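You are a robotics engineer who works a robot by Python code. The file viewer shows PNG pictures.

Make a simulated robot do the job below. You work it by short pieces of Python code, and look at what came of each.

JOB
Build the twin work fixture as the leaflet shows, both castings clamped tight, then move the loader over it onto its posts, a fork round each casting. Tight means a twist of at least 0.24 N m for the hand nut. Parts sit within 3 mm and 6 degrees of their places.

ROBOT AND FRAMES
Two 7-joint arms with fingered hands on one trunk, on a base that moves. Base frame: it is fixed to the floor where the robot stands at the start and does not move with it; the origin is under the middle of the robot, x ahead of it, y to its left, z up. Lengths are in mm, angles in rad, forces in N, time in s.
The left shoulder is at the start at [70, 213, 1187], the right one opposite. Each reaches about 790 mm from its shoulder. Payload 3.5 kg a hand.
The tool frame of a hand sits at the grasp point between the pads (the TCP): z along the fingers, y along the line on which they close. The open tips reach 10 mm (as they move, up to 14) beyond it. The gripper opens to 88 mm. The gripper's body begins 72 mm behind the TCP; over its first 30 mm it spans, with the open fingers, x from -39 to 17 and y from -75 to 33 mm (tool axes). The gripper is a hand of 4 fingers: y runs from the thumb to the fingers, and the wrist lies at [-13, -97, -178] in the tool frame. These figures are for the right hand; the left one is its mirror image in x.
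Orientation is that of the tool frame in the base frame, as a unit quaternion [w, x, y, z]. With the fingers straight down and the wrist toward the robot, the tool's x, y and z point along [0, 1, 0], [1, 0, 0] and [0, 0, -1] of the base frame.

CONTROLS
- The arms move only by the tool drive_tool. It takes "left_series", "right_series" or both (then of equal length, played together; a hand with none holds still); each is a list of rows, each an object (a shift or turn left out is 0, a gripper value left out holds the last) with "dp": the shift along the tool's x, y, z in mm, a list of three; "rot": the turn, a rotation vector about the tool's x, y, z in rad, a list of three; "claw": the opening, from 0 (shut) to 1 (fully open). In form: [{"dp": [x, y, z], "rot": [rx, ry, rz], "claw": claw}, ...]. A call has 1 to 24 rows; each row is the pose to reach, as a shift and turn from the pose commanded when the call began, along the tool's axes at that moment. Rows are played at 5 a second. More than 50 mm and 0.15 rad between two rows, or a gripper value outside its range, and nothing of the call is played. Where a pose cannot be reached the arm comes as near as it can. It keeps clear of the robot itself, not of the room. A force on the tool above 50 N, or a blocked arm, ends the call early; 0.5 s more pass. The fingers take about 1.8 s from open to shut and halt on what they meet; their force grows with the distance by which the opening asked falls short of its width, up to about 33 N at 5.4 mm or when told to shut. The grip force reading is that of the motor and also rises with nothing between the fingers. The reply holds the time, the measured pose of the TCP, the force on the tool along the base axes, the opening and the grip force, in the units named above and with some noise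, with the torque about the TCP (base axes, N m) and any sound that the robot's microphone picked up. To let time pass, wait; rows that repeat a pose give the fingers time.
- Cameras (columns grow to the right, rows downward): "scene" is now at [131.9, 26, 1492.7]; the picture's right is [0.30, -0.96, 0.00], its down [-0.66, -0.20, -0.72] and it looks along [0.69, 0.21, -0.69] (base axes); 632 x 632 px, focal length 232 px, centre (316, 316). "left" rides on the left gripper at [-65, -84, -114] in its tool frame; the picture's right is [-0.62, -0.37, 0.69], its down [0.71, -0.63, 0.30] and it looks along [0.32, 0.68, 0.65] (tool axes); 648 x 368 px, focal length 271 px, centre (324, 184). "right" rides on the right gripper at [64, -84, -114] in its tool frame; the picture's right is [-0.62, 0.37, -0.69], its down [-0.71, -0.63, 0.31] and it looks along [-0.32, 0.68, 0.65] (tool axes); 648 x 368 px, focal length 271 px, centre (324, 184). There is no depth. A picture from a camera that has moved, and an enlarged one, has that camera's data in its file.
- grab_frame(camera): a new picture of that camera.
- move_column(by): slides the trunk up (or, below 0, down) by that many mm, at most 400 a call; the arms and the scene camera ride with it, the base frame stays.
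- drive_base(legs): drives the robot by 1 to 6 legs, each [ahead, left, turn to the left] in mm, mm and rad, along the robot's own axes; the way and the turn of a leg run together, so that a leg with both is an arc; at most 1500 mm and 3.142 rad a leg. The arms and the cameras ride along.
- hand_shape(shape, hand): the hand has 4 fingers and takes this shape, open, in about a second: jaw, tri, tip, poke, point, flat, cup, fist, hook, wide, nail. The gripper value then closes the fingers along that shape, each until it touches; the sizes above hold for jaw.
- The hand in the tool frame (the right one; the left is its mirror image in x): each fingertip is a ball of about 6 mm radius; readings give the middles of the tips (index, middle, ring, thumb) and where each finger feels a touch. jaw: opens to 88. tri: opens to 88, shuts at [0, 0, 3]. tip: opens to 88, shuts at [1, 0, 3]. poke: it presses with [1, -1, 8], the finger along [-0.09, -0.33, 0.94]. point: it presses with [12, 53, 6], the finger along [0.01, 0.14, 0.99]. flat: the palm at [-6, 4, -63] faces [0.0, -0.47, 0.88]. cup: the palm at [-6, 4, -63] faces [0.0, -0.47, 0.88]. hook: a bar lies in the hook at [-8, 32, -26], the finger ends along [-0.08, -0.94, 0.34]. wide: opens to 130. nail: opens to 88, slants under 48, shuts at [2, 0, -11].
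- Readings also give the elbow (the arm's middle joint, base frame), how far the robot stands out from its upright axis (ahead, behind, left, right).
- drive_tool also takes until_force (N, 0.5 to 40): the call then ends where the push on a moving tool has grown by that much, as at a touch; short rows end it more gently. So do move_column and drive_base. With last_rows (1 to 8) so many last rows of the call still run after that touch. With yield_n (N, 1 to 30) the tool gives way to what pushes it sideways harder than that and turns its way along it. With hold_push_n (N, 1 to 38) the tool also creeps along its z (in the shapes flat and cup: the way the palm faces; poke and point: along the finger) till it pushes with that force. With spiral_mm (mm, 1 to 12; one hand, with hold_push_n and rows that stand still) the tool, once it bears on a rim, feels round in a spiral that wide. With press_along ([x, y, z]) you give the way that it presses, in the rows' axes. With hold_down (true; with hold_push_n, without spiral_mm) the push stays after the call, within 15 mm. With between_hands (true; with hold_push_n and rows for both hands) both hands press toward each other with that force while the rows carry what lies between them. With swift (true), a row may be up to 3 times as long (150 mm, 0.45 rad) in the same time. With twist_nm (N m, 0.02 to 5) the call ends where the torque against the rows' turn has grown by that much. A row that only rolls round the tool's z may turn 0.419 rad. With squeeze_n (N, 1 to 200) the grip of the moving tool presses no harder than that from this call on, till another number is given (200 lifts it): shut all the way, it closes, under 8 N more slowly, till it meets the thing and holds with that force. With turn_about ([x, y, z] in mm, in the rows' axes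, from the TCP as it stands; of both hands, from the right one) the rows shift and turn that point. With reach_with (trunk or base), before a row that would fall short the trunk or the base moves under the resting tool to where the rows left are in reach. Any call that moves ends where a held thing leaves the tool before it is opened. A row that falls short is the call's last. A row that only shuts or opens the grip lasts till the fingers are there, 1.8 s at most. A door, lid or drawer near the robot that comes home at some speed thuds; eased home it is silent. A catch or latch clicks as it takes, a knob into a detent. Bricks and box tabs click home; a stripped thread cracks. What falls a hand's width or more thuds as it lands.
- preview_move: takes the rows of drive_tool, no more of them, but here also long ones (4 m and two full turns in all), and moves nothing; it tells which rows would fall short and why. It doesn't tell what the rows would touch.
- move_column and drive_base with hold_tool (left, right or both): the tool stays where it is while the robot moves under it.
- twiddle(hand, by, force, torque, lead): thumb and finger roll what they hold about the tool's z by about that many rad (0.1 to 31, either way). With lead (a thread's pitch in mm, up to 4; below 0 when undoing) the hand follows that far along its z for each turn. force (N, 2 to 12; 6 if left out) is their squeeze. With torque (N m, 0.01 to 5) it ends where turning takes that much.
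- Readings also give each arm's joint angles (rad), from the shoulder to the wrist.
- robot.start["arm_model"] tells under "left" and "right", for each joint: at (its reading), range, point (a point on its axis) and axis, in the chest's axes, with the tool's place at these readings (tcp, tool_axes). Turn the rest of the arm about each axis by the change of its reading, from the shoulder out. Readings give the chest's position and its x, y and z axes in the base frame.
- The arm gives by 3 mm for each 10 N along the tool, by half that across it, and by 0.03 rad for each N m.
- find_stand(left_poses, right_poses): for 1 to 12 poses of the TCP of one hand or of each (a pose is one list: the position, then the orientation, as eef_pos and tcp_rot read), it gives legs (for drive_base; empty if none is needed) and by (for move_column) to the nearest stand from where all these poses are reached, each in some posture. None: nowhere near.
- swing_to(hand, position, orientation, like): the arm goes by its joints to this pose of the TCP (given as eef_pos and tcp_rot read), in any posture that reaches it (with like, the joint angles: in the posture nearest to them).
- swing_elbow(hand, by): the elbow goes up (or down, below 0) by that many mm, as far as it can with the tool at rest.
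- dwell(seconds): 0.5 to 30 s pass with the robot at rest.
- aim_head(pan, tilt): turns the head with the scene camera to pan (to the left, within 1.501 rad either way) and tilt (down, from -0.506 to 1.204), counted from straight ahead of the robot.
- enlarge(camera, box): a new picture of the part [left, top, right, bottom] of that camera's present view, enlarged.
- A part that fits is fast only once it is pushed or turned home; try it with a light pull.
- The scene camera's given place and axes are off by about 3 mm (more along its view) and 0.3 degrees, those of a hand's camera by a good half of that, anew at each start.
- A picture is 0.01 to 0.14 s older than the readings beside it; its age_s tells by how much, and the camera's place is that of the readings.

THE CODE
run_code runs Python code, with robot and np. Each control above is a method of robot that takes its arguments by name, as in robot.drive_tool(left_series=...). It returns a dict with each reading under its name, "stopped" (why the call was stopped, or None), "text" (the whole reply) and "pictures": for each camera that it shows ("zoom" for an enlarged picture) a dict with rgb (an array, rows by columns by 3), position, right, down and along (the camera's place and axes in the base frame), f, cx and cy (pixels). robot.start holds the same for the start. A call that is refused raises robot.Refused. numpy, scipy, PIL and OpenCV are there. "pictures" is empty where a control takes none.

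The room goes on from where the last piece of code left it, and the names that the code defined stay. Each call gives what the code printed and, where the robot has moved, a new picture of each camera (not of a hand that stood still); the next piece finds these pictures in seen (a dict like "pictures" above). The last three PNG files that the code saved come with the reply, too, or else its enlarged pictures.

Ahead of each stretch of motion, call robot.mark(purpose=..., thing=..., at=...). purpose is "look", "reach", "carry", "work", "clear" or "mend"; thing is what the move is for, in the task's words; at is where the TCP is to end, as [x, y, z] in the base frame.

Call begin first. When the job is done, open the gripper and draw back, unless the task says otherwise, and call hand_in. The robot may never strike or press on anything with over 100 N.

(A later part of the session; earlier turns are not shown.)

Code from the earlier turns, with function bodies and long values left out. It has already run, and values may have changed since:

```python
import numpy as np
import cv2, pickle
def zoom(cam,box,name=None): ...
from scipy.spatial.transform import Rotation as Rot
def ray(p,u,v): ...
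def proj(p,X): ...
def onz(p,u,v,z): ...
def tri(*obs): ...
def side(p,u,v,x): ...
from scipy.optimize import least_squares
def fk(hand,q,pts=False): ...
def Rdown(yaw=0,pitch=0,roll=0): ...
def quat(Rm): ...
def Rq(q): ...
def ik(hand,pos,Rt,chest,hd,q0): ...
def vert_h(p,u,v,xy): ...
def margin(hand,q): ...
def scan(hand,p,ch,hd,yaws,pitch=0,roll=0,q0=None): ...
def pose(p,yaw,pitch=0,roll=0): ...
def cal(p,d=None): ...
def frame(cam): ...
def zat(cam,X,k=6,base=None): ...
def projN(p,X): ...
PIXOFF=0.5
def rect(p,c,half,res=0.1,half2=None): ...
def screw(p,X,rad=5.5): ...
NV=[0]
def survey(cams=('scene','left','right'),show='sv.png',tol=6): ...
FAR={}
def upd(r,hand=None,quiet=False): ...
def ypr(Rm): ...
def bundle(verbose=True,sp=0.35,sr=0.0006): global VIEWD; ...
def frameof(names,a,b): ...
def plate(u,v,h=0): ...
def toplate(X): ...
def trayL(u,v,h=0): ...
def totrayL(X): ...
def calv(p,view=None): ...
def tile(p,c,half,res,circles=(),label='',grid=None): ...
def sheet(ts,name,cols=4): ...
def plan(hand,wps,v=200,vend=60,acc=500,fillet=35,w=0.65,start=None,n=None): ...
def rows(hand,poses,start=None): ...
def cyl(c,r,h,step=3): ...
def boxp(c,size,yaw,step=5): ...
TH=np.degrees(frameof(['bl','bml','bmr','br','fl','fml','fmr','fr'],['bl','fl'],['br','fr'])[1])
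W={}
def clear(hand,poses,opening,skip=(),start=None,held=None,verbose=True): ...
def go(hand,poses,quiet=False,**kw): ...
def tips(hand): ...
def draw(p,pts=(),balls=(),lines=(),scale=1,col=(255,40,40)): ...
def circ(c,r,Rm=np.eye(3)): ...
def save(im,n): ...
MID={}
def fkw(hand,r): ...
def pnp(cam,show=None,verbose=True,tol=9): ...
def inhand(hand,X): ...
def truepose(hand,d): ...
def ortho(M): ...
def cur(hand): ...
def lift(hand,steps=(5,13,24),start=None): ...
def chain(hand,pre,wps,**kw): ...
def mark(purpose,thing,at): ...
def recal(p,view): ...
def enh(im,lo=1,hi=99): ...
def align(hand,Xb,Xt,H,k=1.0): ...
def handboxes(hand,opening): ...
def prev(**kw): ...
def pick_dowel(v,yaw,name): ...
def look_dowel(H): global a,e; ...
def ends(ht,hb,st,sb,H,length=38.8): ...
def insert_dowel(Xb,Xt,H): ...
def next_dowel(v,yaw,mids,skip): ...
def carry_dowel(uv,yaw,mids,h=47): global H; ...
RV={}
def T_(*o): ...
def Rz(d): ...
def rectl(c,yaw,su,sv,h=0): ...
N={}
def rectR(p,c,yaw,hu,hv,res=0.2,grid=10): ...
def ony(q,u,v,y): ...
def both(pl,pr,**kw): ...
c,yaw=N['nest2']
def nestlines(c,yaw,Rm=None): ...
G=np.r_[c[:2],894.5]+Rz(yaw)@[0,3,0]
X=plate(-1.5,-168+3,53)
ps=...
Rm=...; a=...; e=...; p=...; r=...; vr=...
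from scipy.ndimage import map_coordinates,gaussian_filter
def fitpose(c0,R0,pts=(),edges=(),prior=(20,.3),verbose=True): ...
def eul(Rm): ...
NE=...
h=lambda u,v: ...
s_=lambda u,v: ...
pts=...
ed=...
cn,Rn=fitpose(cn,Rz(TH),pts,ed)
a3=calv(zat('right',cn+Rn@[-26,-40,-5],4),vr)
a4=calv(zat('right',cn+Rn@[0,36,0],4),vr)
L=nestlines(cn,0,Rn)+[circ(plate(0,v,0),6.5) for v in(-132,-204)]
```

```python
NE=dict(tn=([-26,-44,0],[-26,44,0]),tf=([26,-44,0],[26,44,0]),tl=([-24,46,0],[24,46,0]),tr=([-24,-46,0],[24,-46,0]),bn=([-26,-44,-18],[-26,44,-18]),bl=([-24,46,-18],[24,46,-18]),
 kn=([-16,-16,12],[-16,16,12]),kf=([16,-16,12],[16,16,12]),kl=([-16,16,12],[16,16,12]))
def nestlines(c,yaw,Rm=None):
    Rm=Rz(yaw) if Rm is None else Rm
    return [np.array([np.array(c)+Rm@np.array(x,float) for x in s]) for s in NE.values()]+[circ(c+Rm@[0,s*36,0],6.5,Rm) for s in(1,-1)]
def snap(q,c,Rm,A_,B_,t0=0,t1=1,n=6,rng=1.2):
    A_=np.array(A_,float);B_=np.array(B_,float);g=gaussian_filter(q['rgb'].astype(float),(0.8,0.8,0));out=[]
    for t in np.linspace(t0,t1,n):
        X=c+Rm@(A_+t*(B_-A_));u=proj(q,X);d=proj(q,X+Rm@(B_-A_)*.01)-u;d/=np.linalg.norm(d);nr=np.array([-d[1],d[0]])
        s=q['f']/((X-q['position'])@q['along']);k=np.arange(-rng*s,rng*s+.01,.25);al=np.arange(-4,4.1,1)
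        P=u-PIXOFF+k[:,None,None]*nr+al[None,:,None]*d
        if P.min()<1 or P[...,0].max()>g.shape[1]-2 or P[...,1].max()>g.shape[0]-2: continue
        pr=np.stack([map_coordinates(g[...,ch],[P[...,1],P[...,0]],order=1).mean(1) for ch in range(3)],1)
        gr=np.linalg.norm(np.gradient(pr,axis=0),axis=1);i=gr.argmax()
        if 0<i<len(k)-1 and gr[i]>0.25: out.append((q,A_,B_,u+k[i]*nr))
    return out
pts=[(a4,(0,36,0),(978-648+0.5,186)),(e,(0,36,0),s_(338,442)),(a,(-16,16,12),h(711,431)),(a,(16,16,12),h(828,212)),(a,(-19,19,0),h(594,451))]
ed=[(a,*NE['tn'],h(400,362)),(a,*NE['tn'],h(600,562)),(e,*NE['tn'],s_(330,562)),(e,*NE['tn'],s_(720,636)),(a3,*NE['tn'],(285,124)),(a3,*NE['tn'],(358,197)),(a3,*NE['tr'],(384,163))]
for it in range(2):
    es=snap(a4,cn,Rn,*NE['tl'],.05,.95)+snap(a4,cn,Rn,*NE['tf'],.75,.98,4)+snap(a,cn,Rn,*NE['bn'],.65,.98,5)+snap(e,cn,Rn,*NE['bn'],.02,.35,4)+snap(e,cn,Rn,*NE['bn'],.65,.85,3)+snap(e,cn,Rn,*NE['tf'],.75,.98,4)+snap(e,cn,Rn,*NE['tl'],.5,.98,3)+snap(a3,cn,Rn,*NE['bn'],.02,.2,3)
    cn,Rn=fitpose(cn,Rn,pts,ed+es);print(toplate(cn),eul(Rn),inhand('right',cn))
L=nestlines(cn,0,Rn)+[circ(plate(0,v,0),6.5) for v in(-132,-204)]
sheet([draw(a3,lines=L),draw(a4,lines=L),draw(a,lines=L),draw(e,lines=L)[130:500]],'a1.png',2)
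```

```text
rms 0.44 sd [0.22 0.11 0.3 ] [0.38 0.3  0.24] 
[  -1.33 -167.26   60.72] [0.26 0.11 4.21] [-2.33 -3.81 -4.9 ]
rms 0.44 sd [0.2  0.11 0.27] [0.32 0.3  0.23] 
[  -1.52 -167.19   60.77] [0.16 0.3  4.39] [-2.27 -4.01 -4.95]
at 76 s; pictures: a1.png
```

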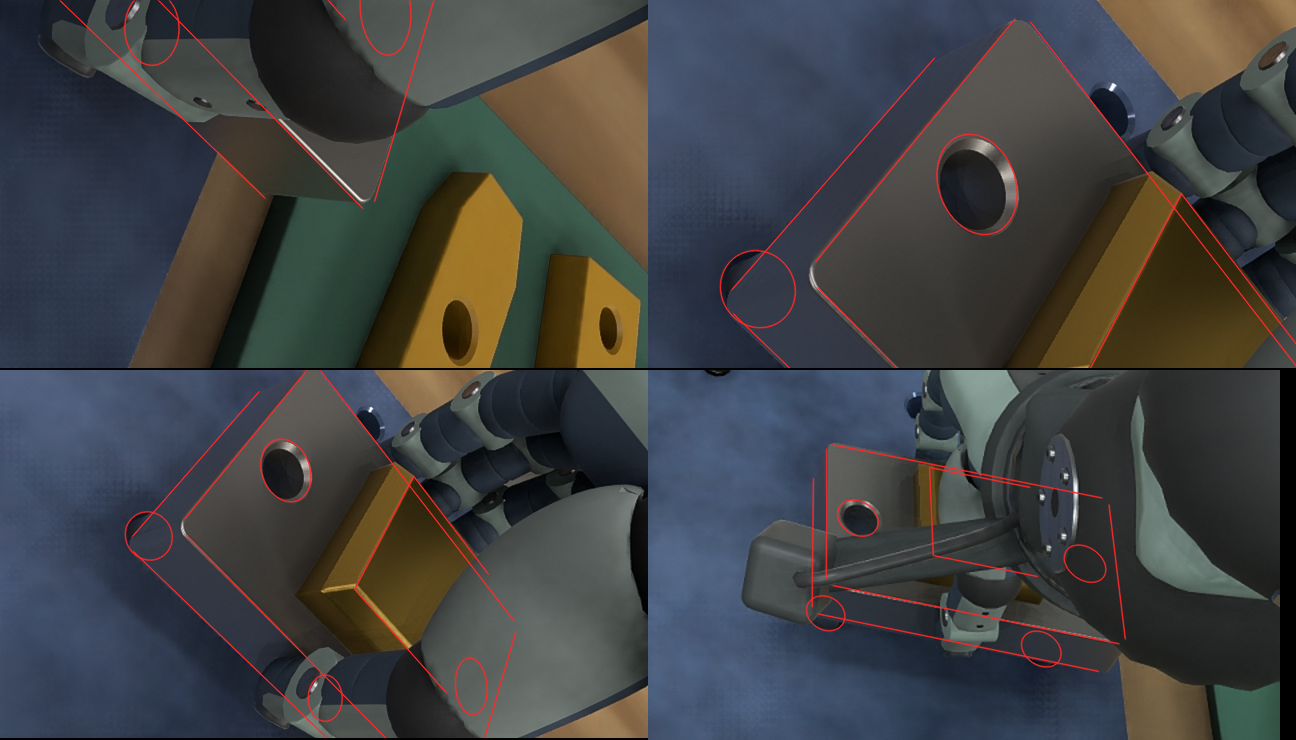

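```python
allp=pts;alle=ed+es
for nm,sel in (('hand',lambda q:q is not e),('scene',lambda q:q is e)):
    c2,R2=fitpose(cn,Rn,[t for t in allp if sel(t[0])],[t for t in alle if sel(t[0])]);print(nm,toplate(c2),eul(R2))
sheet([enh(draw(a3,scale=2))[100:520,400:950],enh(draw(e,scale=3))[950:1370,1000:1550]],'a1.png',2)
```

```text
rms 0.25 sd [0.19 0.14 0.3 ] [0.41 0.28 0.25] res [-0.1 -0.3 -0.   0.7 -0.2 -0.1 -0.3  0.7  0.1  0.1 -0.2 -0.2  0.4  0.3  0.2  0.1 -0.1 -0.2 -0.4 -0.1 -0.1 -0.   0.1  0.1  0.1  0.1  0.2  0.2 -0.
  0.1]
hand [  -1.63 -166.94   61.07] [0.61 0.6  4.5 ]
rms 0.1 sd [1.71 0.24 2.75] [1.15 0.53 0.66] res [ 0.1  0.3  0.2 -0.1 -0.   0.1  0.   0.  -0.   0.1  0.   0.  -0.  -0.1 -0.1  0. ]
scene [ -15.92 -163.86   84.25] [-1.01  1.86  1.41]
at 76 s; pictures: a1.png
```

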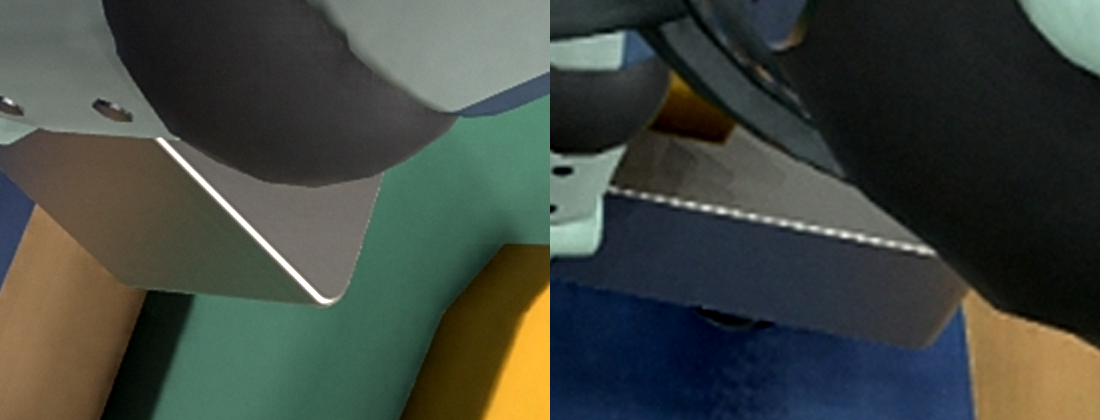

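```python
def mkNE(w,l,t,k=16,kh=12):
    return dict(tn=([-w,-44,0],[-w,44,0]),tf=([w,-44,0],[w,44,0]),tl=([-24,l,0],[24,l,0]),tr=([-24,-l,0],[24,-l,0]),bn=([-w,-44,-t],[-w,44,-t]),bl=([-24,l,-t],[24,l,-t]),
 kn=([-k,-k,kh],[-k,k,kh]),kf=([k,-k,kh],[k,k,kh]),kl=([-k,k,kh],[k,k,kh]))
R1_=calv(RV['nest1'],9);R2_=calv(RV['nest2'],9);S1=calv(MID['nest1'],7)
n1a=T_((R1_,170,69),(S1,252,920-632));n1b=T_((R1_,430,291),(S1,397,948-632))
c1=(n1a+n1b)/2
ts=[rectR(q,c1,1.7,32,52,.1,1000) for q in (R1_,S1)]
for t in ts:
    for w_ in (26,27):
        for sg in(1,-1): cv2.line(t,(0,int((32-sg*w_)*10)),(60,int((32-sg*w_)*10)),(255,0,0));cv2.line(t,(300,int((32-sg*w_)*10)),(360,int((32-sg*w_)*10)),(255,0,0))
    for l_ in (46,47):
        for sg in(1,-1): cv2.line(t,(int((52-sg*l_)*10),200),(int((52-sg*l_)*10),260),(255,0,0))
sheet(ts,'a1.png',1)
```

```text
[919.76 -50.36 899.08] [0.19, 0.19]
[ 922.42 -122.58  900.15] [0.07, 0.07]
at 76 s; pictures: a1.png
```

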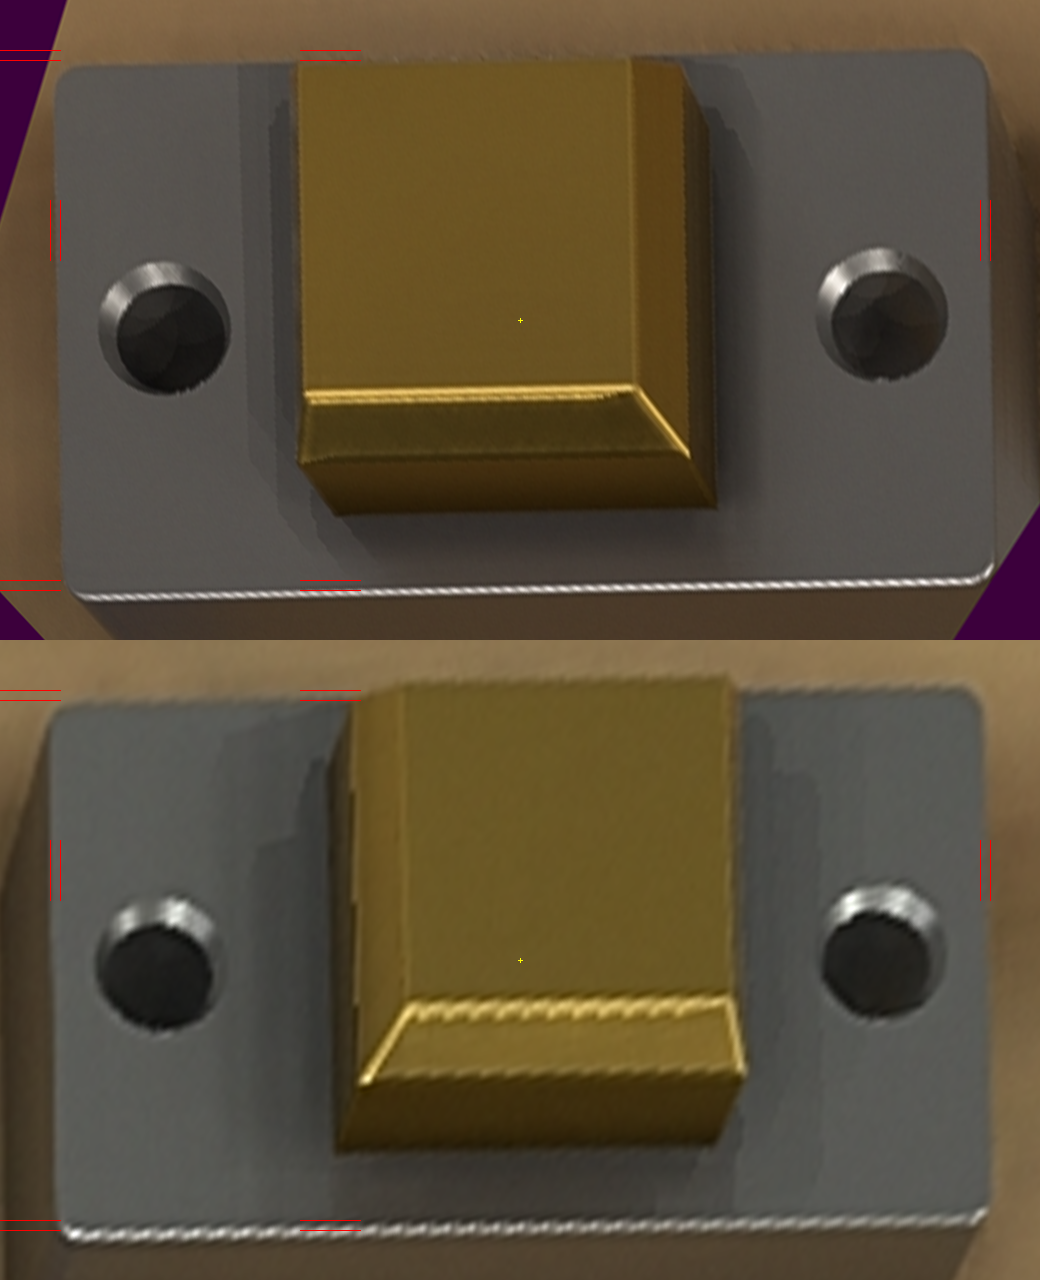

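```python
N['nest1']=[np.r_[c1[:2],899.2]+Rz(2.8)@[-.1,-.1,0],2.8]
NE=mkNE(26.6,46.7,18)
HL=([-26.5,-44,-.15],[-26.5,44,-.15])
pts=[(a4,(0,36,0),(978-648+0.5,186)),(e,(0,36,0),s_(338,442)),(a,(-19,19,0),h(594,451))]
ed=[(a,*HL,h(400,362)),(a,*HL,h(600,562)),(e,*HL,s_(330,562)),(e,*HL,s_(720,636)),(a3,*HL,((160+400)/2,(140+100)/2)),(a3,*HL,((310+400)/2,(294+100)/2)),(a3,*NE['tr'],((372+400)/2,(205+100)/2)),(a3,*NE['tr'],((353+400)/2,(268+100)/2))]
for it in range(3):
    es=snap(a4,cn,Rn,*NE['tl'],.05,.95)+snap(a4,cn,Rn,*NE['tf'],.75,.98,4)+snap(a,cn,Rn,*NE['bn'],.65,.98,5)+snap(e,cn,Rn,*NE['bn'],.02,.35,4)+snap(e,cn,Rn,*NE['bn'],.65,.85,3)+snap(e,cn,Rn,*NE['tf'],.75,.98,4)+snap(e,cn,Rn,*NE['tl'],.5,.98,3)+snap(a3,cn,Rn,*NE['bn'],.02,.2,3)
    cn,Rn=fitpose(cn,Rn,pts,ed+es);print(toplate(cn),eul(Rn),inhand('right',cn))
allp=pts;alle=ed+es
c2,R2=fitpose(cn,Rn,[t for t in allp if t[0] is not e],[t for t in alle if t[0] is not e]);print('hand',toplate(c2),eul(R2))
L=nestlines(cn,0,Rn)+[circ(plate(0,v,0),6.5) for v in(-132,-204)]
sheet([draw(a3,lines=L),draw(a4,lines=L),draw(a,lines=L),draw(e,lines=L)[130:500]],'a1.png',2)
```

```text
rms 0.33 sd [0.17 0.13 0.25] [0.26 0.29 0.21] 
[  -0.08 -168.12   58.82] [0.45 0.38 4.59] [-3.2  -2.56 -3.  ]
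rms 0.34 sd [0.18 0.12 0.25] [0.26 0.29 0.21] 
[  -0.05 -168.19   58.74] [0.32 0.29 4.47] [-3.27 -2.53 -2.93]
rms 0.36 sd [0.18 0.12 0.25] [0.26 0.29 0.21] 
[   0.02 -168.21   58.68] [0.34 0.24 4.43] [-3.29 -2.46 -2.86]
rms 0.24 sd [0.19 0.15 0.26] [0.27 0.33 0.22] res [ 0.1  0.1 -0.1  0.5 -0.  -0.1 -0.2 -0.1  0.   0.1  0.3  0.1 -0.  -0.2 -0.3 -0.5 -0.1 -0.1 -0.   0.1  0.2  0.2  0.2  0.2  0.2  0.1  0.1 -0.8]
hand [   0.02 -168.01   58.84] [0.73 0.54 4.65]
at 76 s; pictures: a1.png
```

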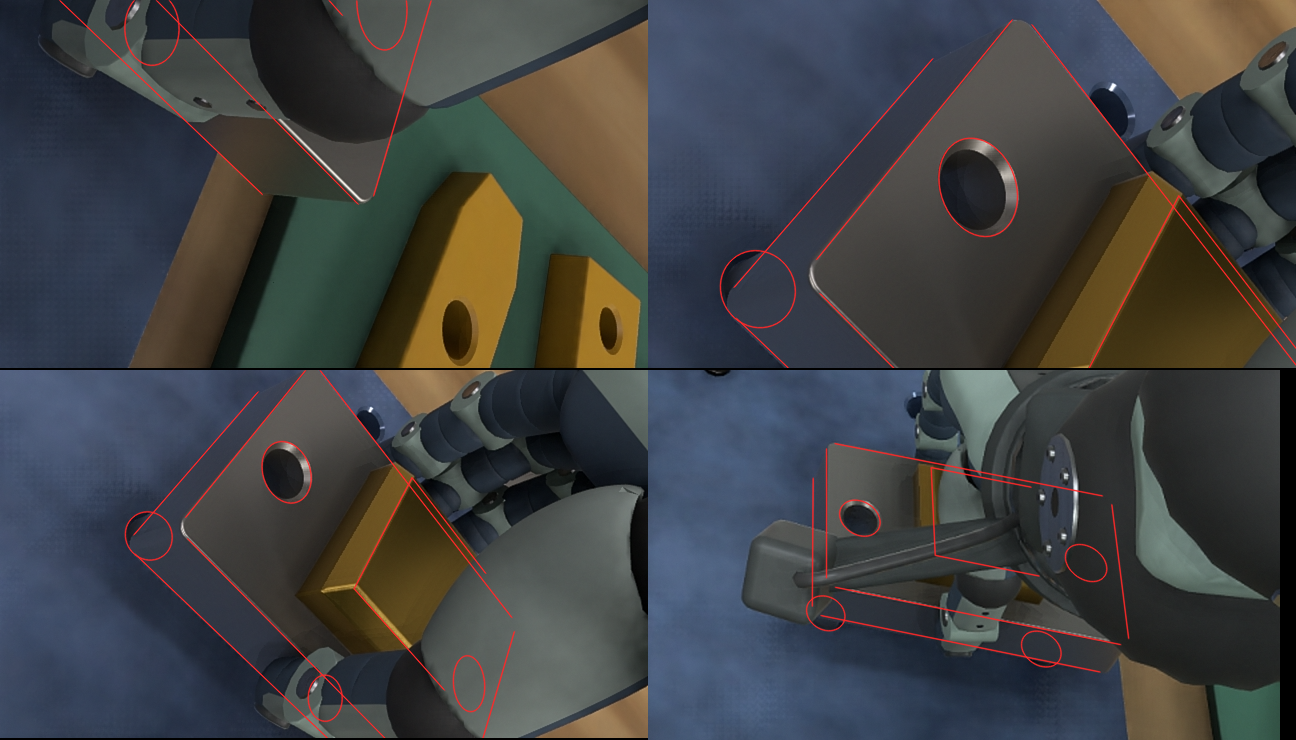

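```python
def fitto(hand,c,Rm,ct,Rt):
    p,Rh=cur(hand);dR=Rt@Rm.T;return ct+dR@(p-c),dR@Rh
p1,R1=fitto('right',cn,Rn,plate(0,-168,18),Rz(TH)@Rot.from_euler('x',-0.3,degrees=True).as_matrix());print(toplate(p1),ypr(R1))
ps=[(p1+[0,0,h_],R1,None) for h_ in (35,30,26,23,20,16,11,6,2,-1,-4)]
clear('right',ps,54,skip=['dRi','dRo'])
mark('work','nest',p1)
r=go('right',ps,until_force=8);print(r['right_fingertips'],cur('right')[0]-p1)
cs=plate(0,-168,18)
a=cal(zat('right',cs+[0,10,-5],2.5));e=cal(zat('scene',cs,8));L=nestlines(cs,TH)
sheet([draw(a,lines=L),draw(e,lines=L)[130:500]],'a1.png',2)
```

```text
[   2.49 -164.96   14.89] [ 6.45  0.25 -4.66]
clearance (mm,row,box) {'studR': (6.7, 1, 1)}
right pos [749.6  13.5 917.7] ypr [ 6.35  0.31 -4.65] F [-1.6, 0.8, -5.9] M [0.04, 0.1, 0.0] w 40.9 gf 25.8
STOPPED: stopped in row 11 (right hand): the force on the tool changed by as much as was asked; the commanded pose now lies on the row's line, as far along as the tool got
{'right_touch': [[5.3, 27.7, 2.8], [-9.0, 28.8, 4.2], [-23.2, 28.0, -0.2], [0.0, -25.4, 3.3]], "right joints allow a turn about the tool's z of": [1.222, -4.014], 'stopped in row 11 (right hand)': "the force on the tool changed by as much as was asked; the commanded pose now lies on the row's line, as far along as the tool got"}
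[[4.7, 31.1, 2.9], [-8.8, 30.7, 4.1], [-22.5, 32.0, -0.2], [-0.1, -28.9, 3.3]] [-1.61  1.76  2.24]
at 79 s; pictures: scene, right, a1.png
```

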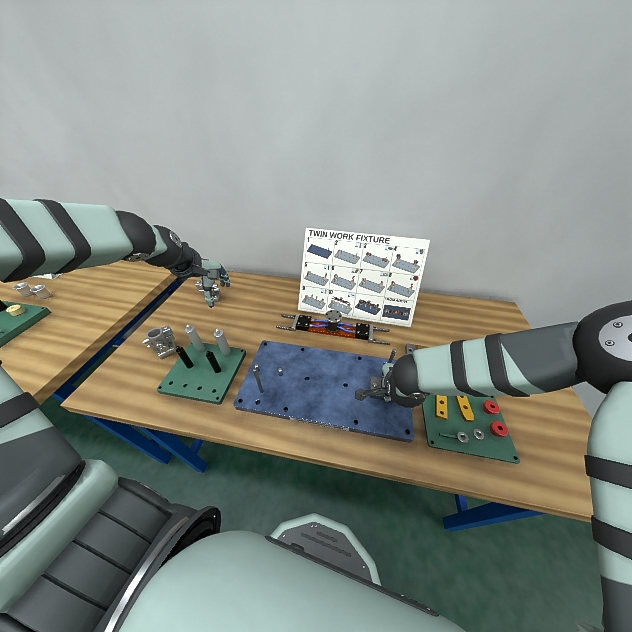

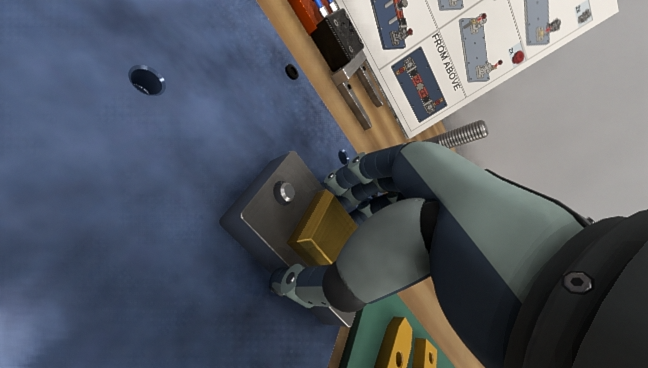

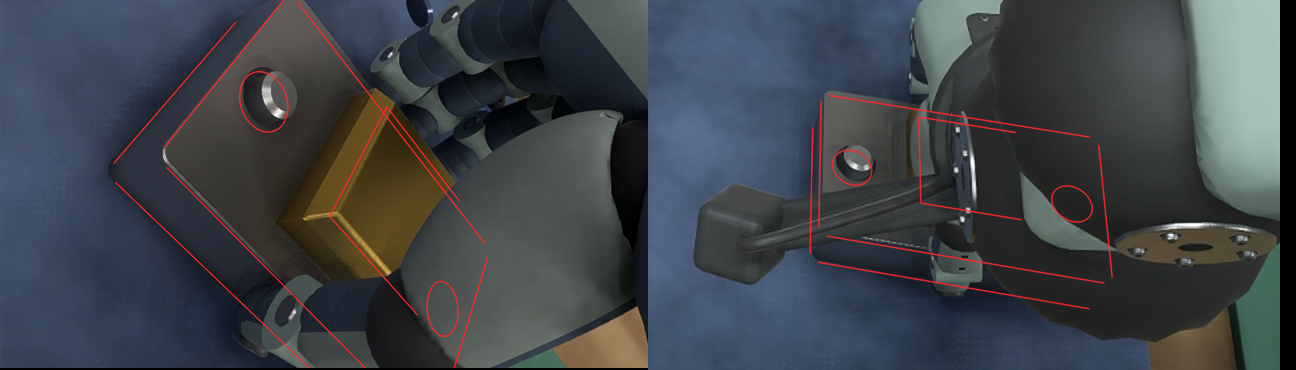

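```python
p,Rm=cur('right');c,yaw=N['nest1'];RG=Rdown(yaw,0,19);G=np.r_[c[:2],895.6]+Rz(yaw)@[0,-0.8,0]
b_=Rz(TH)@[-2,0,0]
pre=[(p+[0,0,-2],Rm,None),(p+[0,0,-2],Rm,0.74),(p+b_+[0,0,10],Rm,0.74),(p+2*b_+[0,0,30],Rm,0.74)]
ps=chain('right',pre,[(p+4*b_+[0,0,55],Rm),(np.array([790,-85,985]),Rdown(5,0,5),0.85),(G+[-15,-8,65],RG),(G+[0,0,30],RG)],fillet=35,v=200)
W['nestR']=boxp(plate(0,-168),(54,94,18),TH);W.pop('dRi');W.pop('dRo')
clear('right',ps,66,skip=['nestR']);print(len(ps))
if prev(right=ps):
    mark('reach','nest',G);r=go('right',ps);print(cur('right')[0]-G)
    a=cal(zat('right',c,2.5));e=cal(zat('scene',cs,8))
    sheet([draw(a,lines=nestlines(c,yaw)),draw(e,lines=nestlines(cs,TH))[130:500]],'a1.png',2)
```

```text
clearance (mm,row,box) {'studR': (1.7, 7, 1)}
14
preview: every row is in reach
right pos [920.8 -88.6 925.3] ypr [ 2.86  0.06 18.8 ] F [0.6, 0.1, 0.4] M [-0.03, -0.04, 0.01] w 74.9 gf 0.0
{"right joints allow a turn about the tool's z of": [1.222, -1.047]}
[-0.26 -2.47 28.78]
at 84 s; pictures: scene, right, a1.png
```

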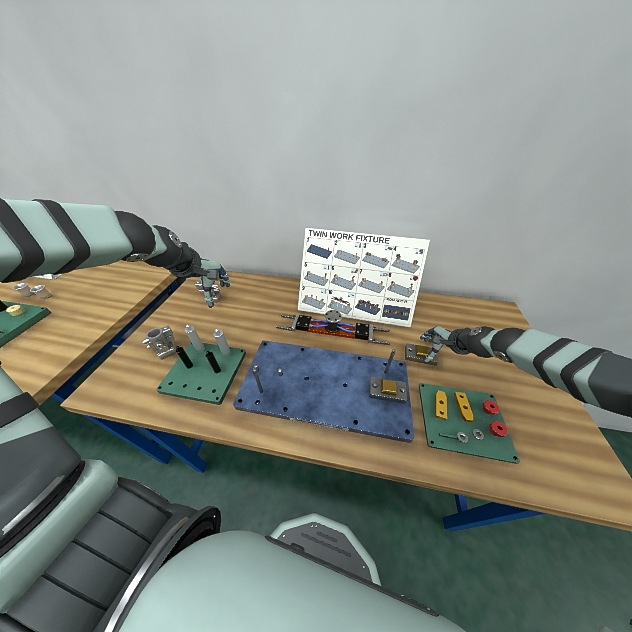

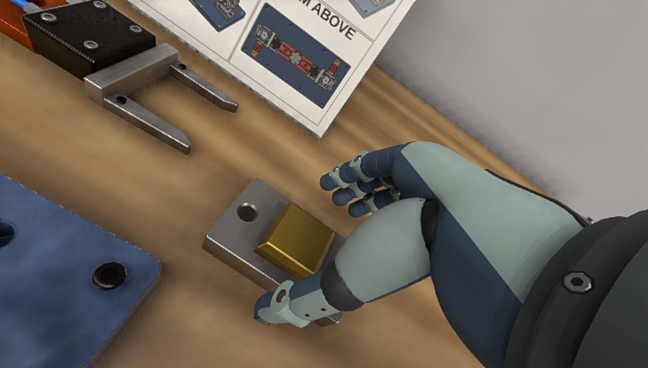

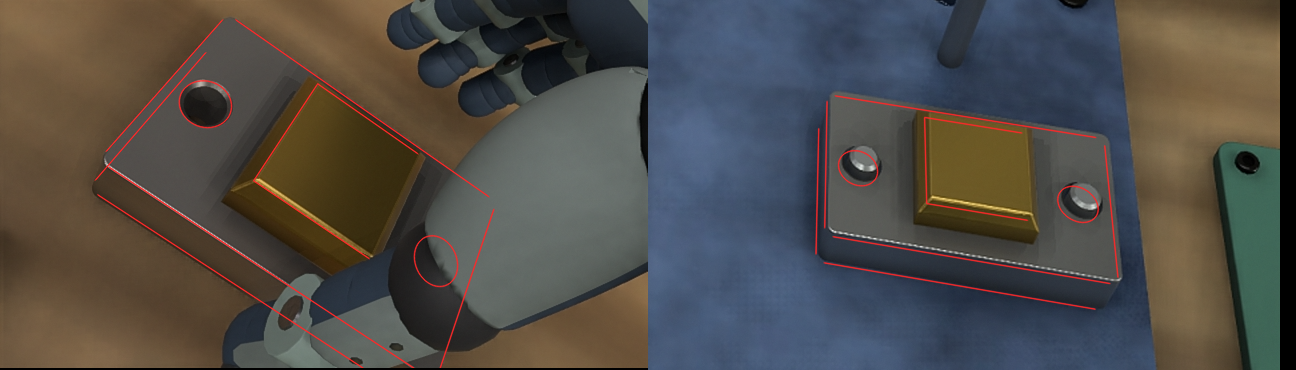

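```python
NE=mkNE(26.6,46.7,20);ZT=879.3
cs=plate(0,-168,20)
im1=draw(e,lines=nestlines(cs,TH),scale=2)[150:680,300:1000];im2=draw(a,lines=nestlines(c,yaw),scale=2)[0:530,150:1000]
sheet([im1,im2],'a1.png',2)
G=np.r_[c[:2],894.6]+Rz(yaw)@[0,-0.6,0]
ps=plan('right',[(G,RG)],v=100)+[(G,RG,0.0)]
r=go('right',ps,squeeze_n=28);print(r['right_fingertips'],cur('right')[0]-G)
```

```text
right pos [921.7 -86.6 895.2] ypr [ 2.84  0.22 18.8 ] F [2.1, 0.3, 0.9] M [0.01, -0.02, 0.11] w 43.5 gf 28.3
{'right_touch': [[5.3, 28.1, 3.2], [-9.3, 28.1, 3.0], [-22.5, 28.2, 0.1], [-0.6, -25.9, 3.0]], "right joints allow a turn about the tool's z of": [1.222, -1.047]}
[[5.2, 30.7, 3.5], [-9.1, 32.2, 3.1], [-22.8, 32.3, 0.4], [0.0, -29.3, 3.2]] [-0.01  0.31 -0.9 ]
at 86 s; pictures: scene, right, a1.png
```

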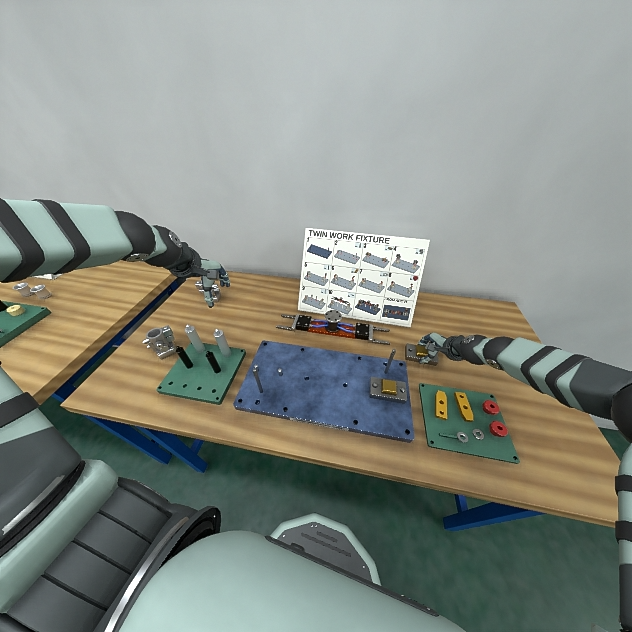

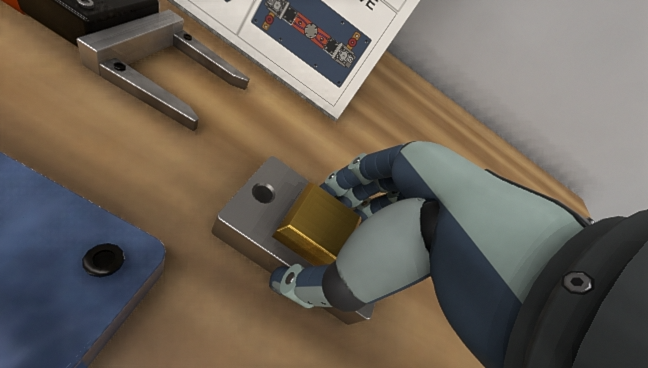

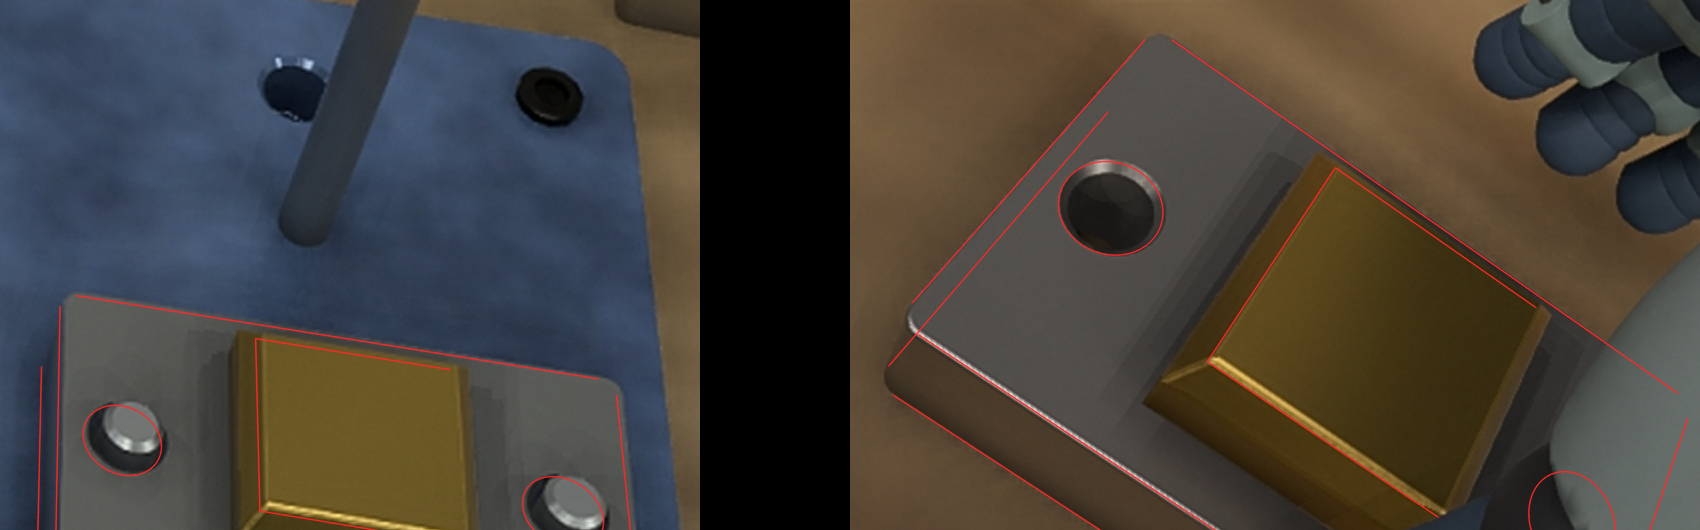

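```python
def okc(c,m=6): return min([x[0] for x in c.values()]+[99])>m
p,Rm=cur('right');RL=Rdown(TH,0,19);D=np.array([55,185,0])
tgt=plate(8,150,150)-D
ps=chain('right',lift('right',(4,13,28)),[(p+[0,0,75],Rm),(np.array([850,-70,1050]),Rdown(4,0,19)),(tgt,RL)],fillet=45,v=200)
c_=clear('right',ps,54,held=([-52,-29,-30],[52,29,30]));print(len(ps),tgt)
if okc(c_) and prev(right=ps):
    mark('carry','nest',plate(0,168,15));r=go('right',ps)
    if r['right_finger_force']>15 and r['right_wrist_force'][2]<-6:
        r=upd(robot.drive_base(legs=[[55,185,0]]));print(r['robot x, y, heading'],r['right_fingertips'],toplate(cur('right')[0]))
```

```text
clearance (mm,row,box) {'studR': (10.5, 11, 5), 'load': (2.0, 1, 5)}
17 [ 664.86  141.15 1051.39]
at 86 s; pictures: none, as the robot has not moved
```

```python
lR=cal(zat('right',[925,20,890],2.2))
LD=calv(MID['load'],7);LDL=calv(MID['loadL'],7);LDR=calv(MID['loadR'],7);LF=calv(FAR['load'],1)
sheet([LDL['rgb'],LD['rgb'],LDR['rgb'],LF['rgb'],lR['rgb']],'a1.png',3)
```

```text
at 86 s; pictures: a1.png
```

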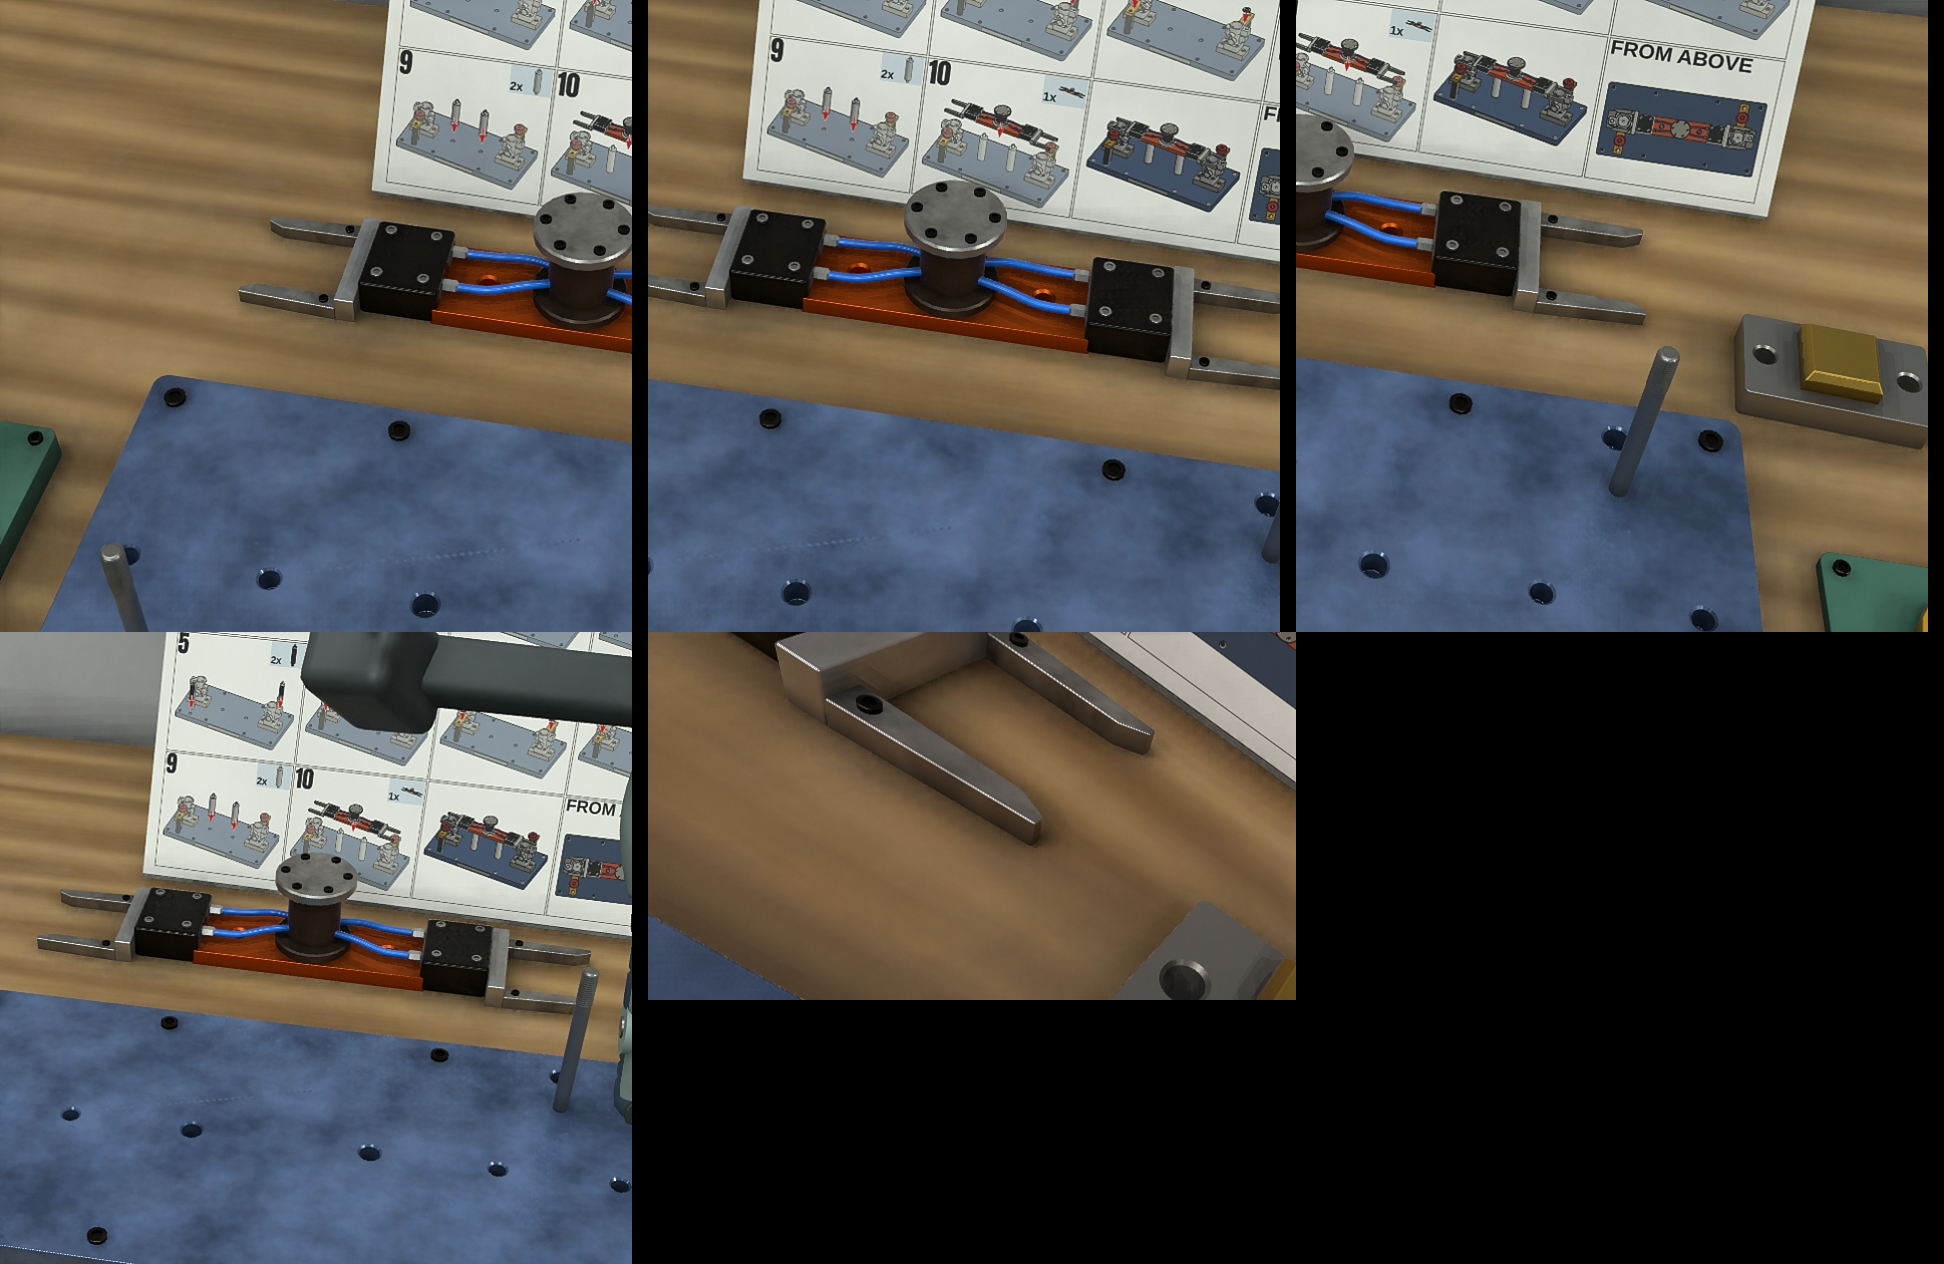

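```python
fl=T_((LD,955.5-648,214),(LF,316,877-632));print(toplate(fl))
tips_=[onz(LDL,271,224,ZT+8),onz(LDL,240,291,ZT+8),onz(LDR,1642-1296,234,ZT+8),onz(LDR,1645-1296,314,ZT+8)]
for t in tips_: print(toplate(t))
lc=np.mean(tips_,0);d=tips_[0]+tips_[1]-tips_[2]-tips_[3];ly=np.degrees(np.arctan2(-d[0],d[1]));print(lc,toplate(lc),ly)
W['load']=np.vstack([boxp(np.r_[lc[:2],ZT],(72,np.linalg.norm(d)/2,10),ly),boxp(np.r_[lc[:2],ZT],(72,290,32),ly),cyl(np.r_[lc[:2],ZT],32,fl[2]-ZT)])
lf=[onz(LDL,372,191,ZT),onz(LDR,1767-1296,216,ZT)];print(lf)
W['leaf']=np.array([lf[0]+(lf[1]-lf[0])*s+Rz(TH)@[0.3*z,0,z] for s in np.linspace(0,1,50) for z in np.linspace(0,280,30)])
c_=clear('right',ps,54,held=([-52,-29,-30],[52,29,30]))
if okc(c_) and prev(right=ps):
    mark('carry','nest',plate(0,168,15));r=go('right',ps)
    if r['right_finger_force']>15 and r['right_wrist_force'][2]<-6:
        r=upd(robot.drive_base(legs=[[55,185,0]]));print(r['robot x, y, heading'],r['right_fingertips'],toplate(cur('right')[0]))
```

```text
[956.41 214.24 942.1 ] [0.22, 0.22]
[229.67  10.92  40.71]
[253.04 208.14 -14.09]
[193.98 209.64 -14.09]
[ 250.93 -190.16  -14.09]
[ 189.25 -189.2   -14.09]
[948.75 212.   887.3 ] [221.8    9.61 -14.09] 6.293655308868013
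[array([1012.  ,  366.79,  879.3 ]), array([1046.9 ,  -54.84,  879.3 ])]
clearance (mm,row,box) {'studR': (10.5, 11, 5)}
preview: every row is in reach
right pos [ 665.8  141.4 1054.7] ypr [ 6.86 -0.26 18.85] F [-0.4, -0.4, -8.5] M [0.01, -0.02, -0.01] w 40.2 gf 28.2
{'right_touch': [[4.4, 27.9, 2.4], [-10.0, 28.1, 3.6], [-22.9, 26.7, 0.1], [-0.3, -25.7, 2.7]], "right joints allow a turn about the tool's z of": [1.222, -3.665]}
left pos [ 826.5  668.5 1118.5] ypr [ 9.82 -0.07  0.09] F [0.3, -0.7, -0.1] M [0.0, -0.01, -0.01] w 70.4 gf 0.0
right pos [ 721.1  327.9 1053.5] ypr [ 6.79 -0.26 19.02] F [0.1, -0.1, -9.1] M [0.01, 0.03, 0.01] w 40.2 gf 28.4
{'right_touch': [[4.2, 27.8, 2.9], [-9.8, 27.8, 2.9], [-22.9, 27.8, 0.6], [-1.1, -26.9, 2.0]]}
[316.8, 258.9, -0.005] [[4.3, 31.5, 2.7], [-9.2, 30.5, 3.2], [-24.1, 31.2, 0.4], [-0.5, -29.4, 3.5]] [ 10.29 151.54 152.79]
at 93 s; pictures: scene, right, left
```

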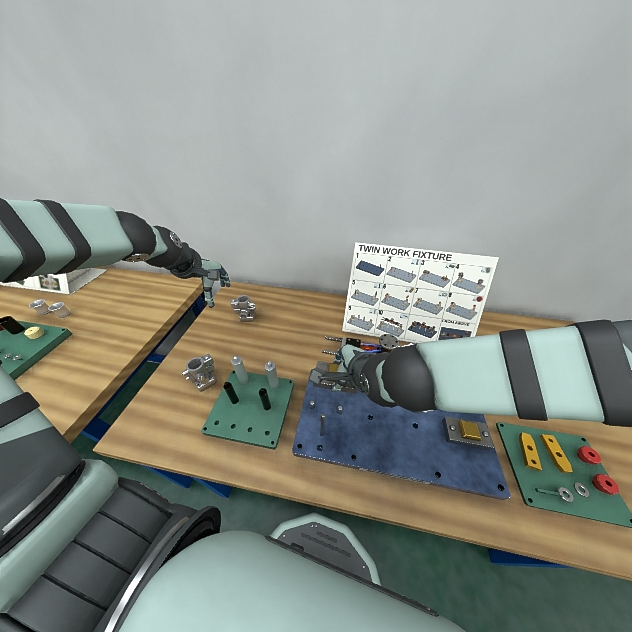

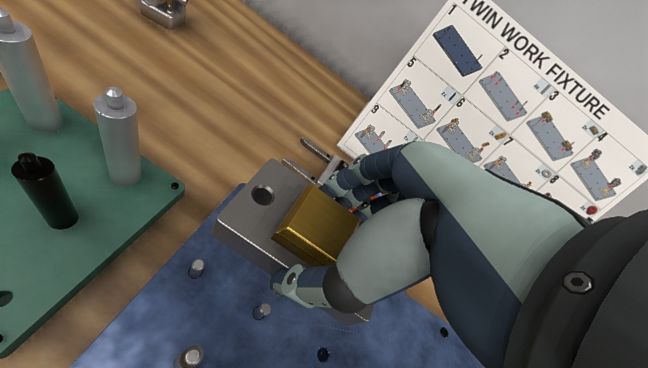

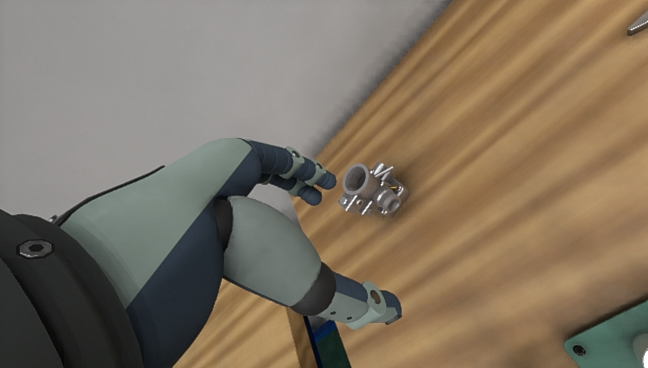

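```python
X=plate(2,167.5,53)
ps=plan('right',[(X+[2,0,45],RL),(X,RL)],v=160)
st=(X,RL);clear('right',plan('right',[(plate(2,167.5,14),RL)],start=st),64,start=st,skip=['dLi','dLo'])
c_=clear('right',ps,54,held=([-45,-29,-30],[45,29,30]),skip=['dLi','dLo'])
if okc(c_) and prev(right=ps):
    r=go('right',ps);print(toplate(cur('right')[0]))
    survey(cams=('right','scene'));vr=NV[0]-1;vs=NV[0];bundle()
    p,Rm=cur('right');cn=p+Rz(TH)@[-2,.5,4]
    a=calv(zat('right',cn+[0,0,-8],2.3),vr);e=calv(zat('scene',cn+[0,0,-15],8),vs)
    L=[circ(plate(0,v,24),3.8) for v in(132,204)]
    save(draw(a,lines=L+nestlines(cn,TH),scale=2),'a1.png');save(draw(e,lines=L+nestlines(cn,TH),scale=1.6),'a2.png')
```

```text
clearance (mm,row,box) {'studL': (-1.8, 2, 2)}
clearance (mm,row,box) {'studL': (15.7, 5, 1)}
preview: every row is in reach
right pos [710.6 343.5 954.5] ypr [ 6.79 -0.26 19.02] F [-0.7, 0.2, -9.8] M [0.01, 0.02, -0.01] w 40.2 gf 27.7
{'right_touch': [[4.3, 27.8, 3.1], [-10.1, 28.0, 2.7], [-23.2, 27.4, -0.4], [-1.1, -26.1, 2.2]], "right joints allow a turn about the tool's z of": [0.873, -3.316]}
[  2.54 167.7   53.02]
scene [-2.3   1.87 -1.58] [-0.1   0.04 -0.15] +- [0.54 1.   0.79]
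left [-3.43  0.58  0.74] [-0.03  0.02 -0.05] +- [0.85 0.49 0.8 ]
right [-2.6  -0.38 -3.13] [-0.08  0.01 -0.16] +- [0.78 0.64 0.85]
z [902.78 898.65 889.05] [1.19 1.18 1.21] rms px 0.22523081529163055 rms mm 0.06921832320211507
worst [(136, 'bml', [0.31, 0.76]), (78, 'fmr', [-0.22, -0.05]), (30, 'Rbr', [-0.17, -0.01]), (2, 'bml', [-0.15, -0.07])]
views [[-0.07  0.31 -0.05 -0.25 -0.03  0.17]
 [-0.04 -0.04 -0.02  0.01 -0.02  0.01]
 [-1.03 -0.04 -0.15  0.05 -0.45 -0.11]
 [-0.02  0.01 -0.12 -0.    0.02  0.01]
 [-0.    0.1  -0.01 -0.05  0.01 -0.08]
 [ 0.06  0.06 -0.01 -0.22  0.09  0.07]]
at 94 s; pictures: scene, right, sv.png, a1.png, a2.png
```

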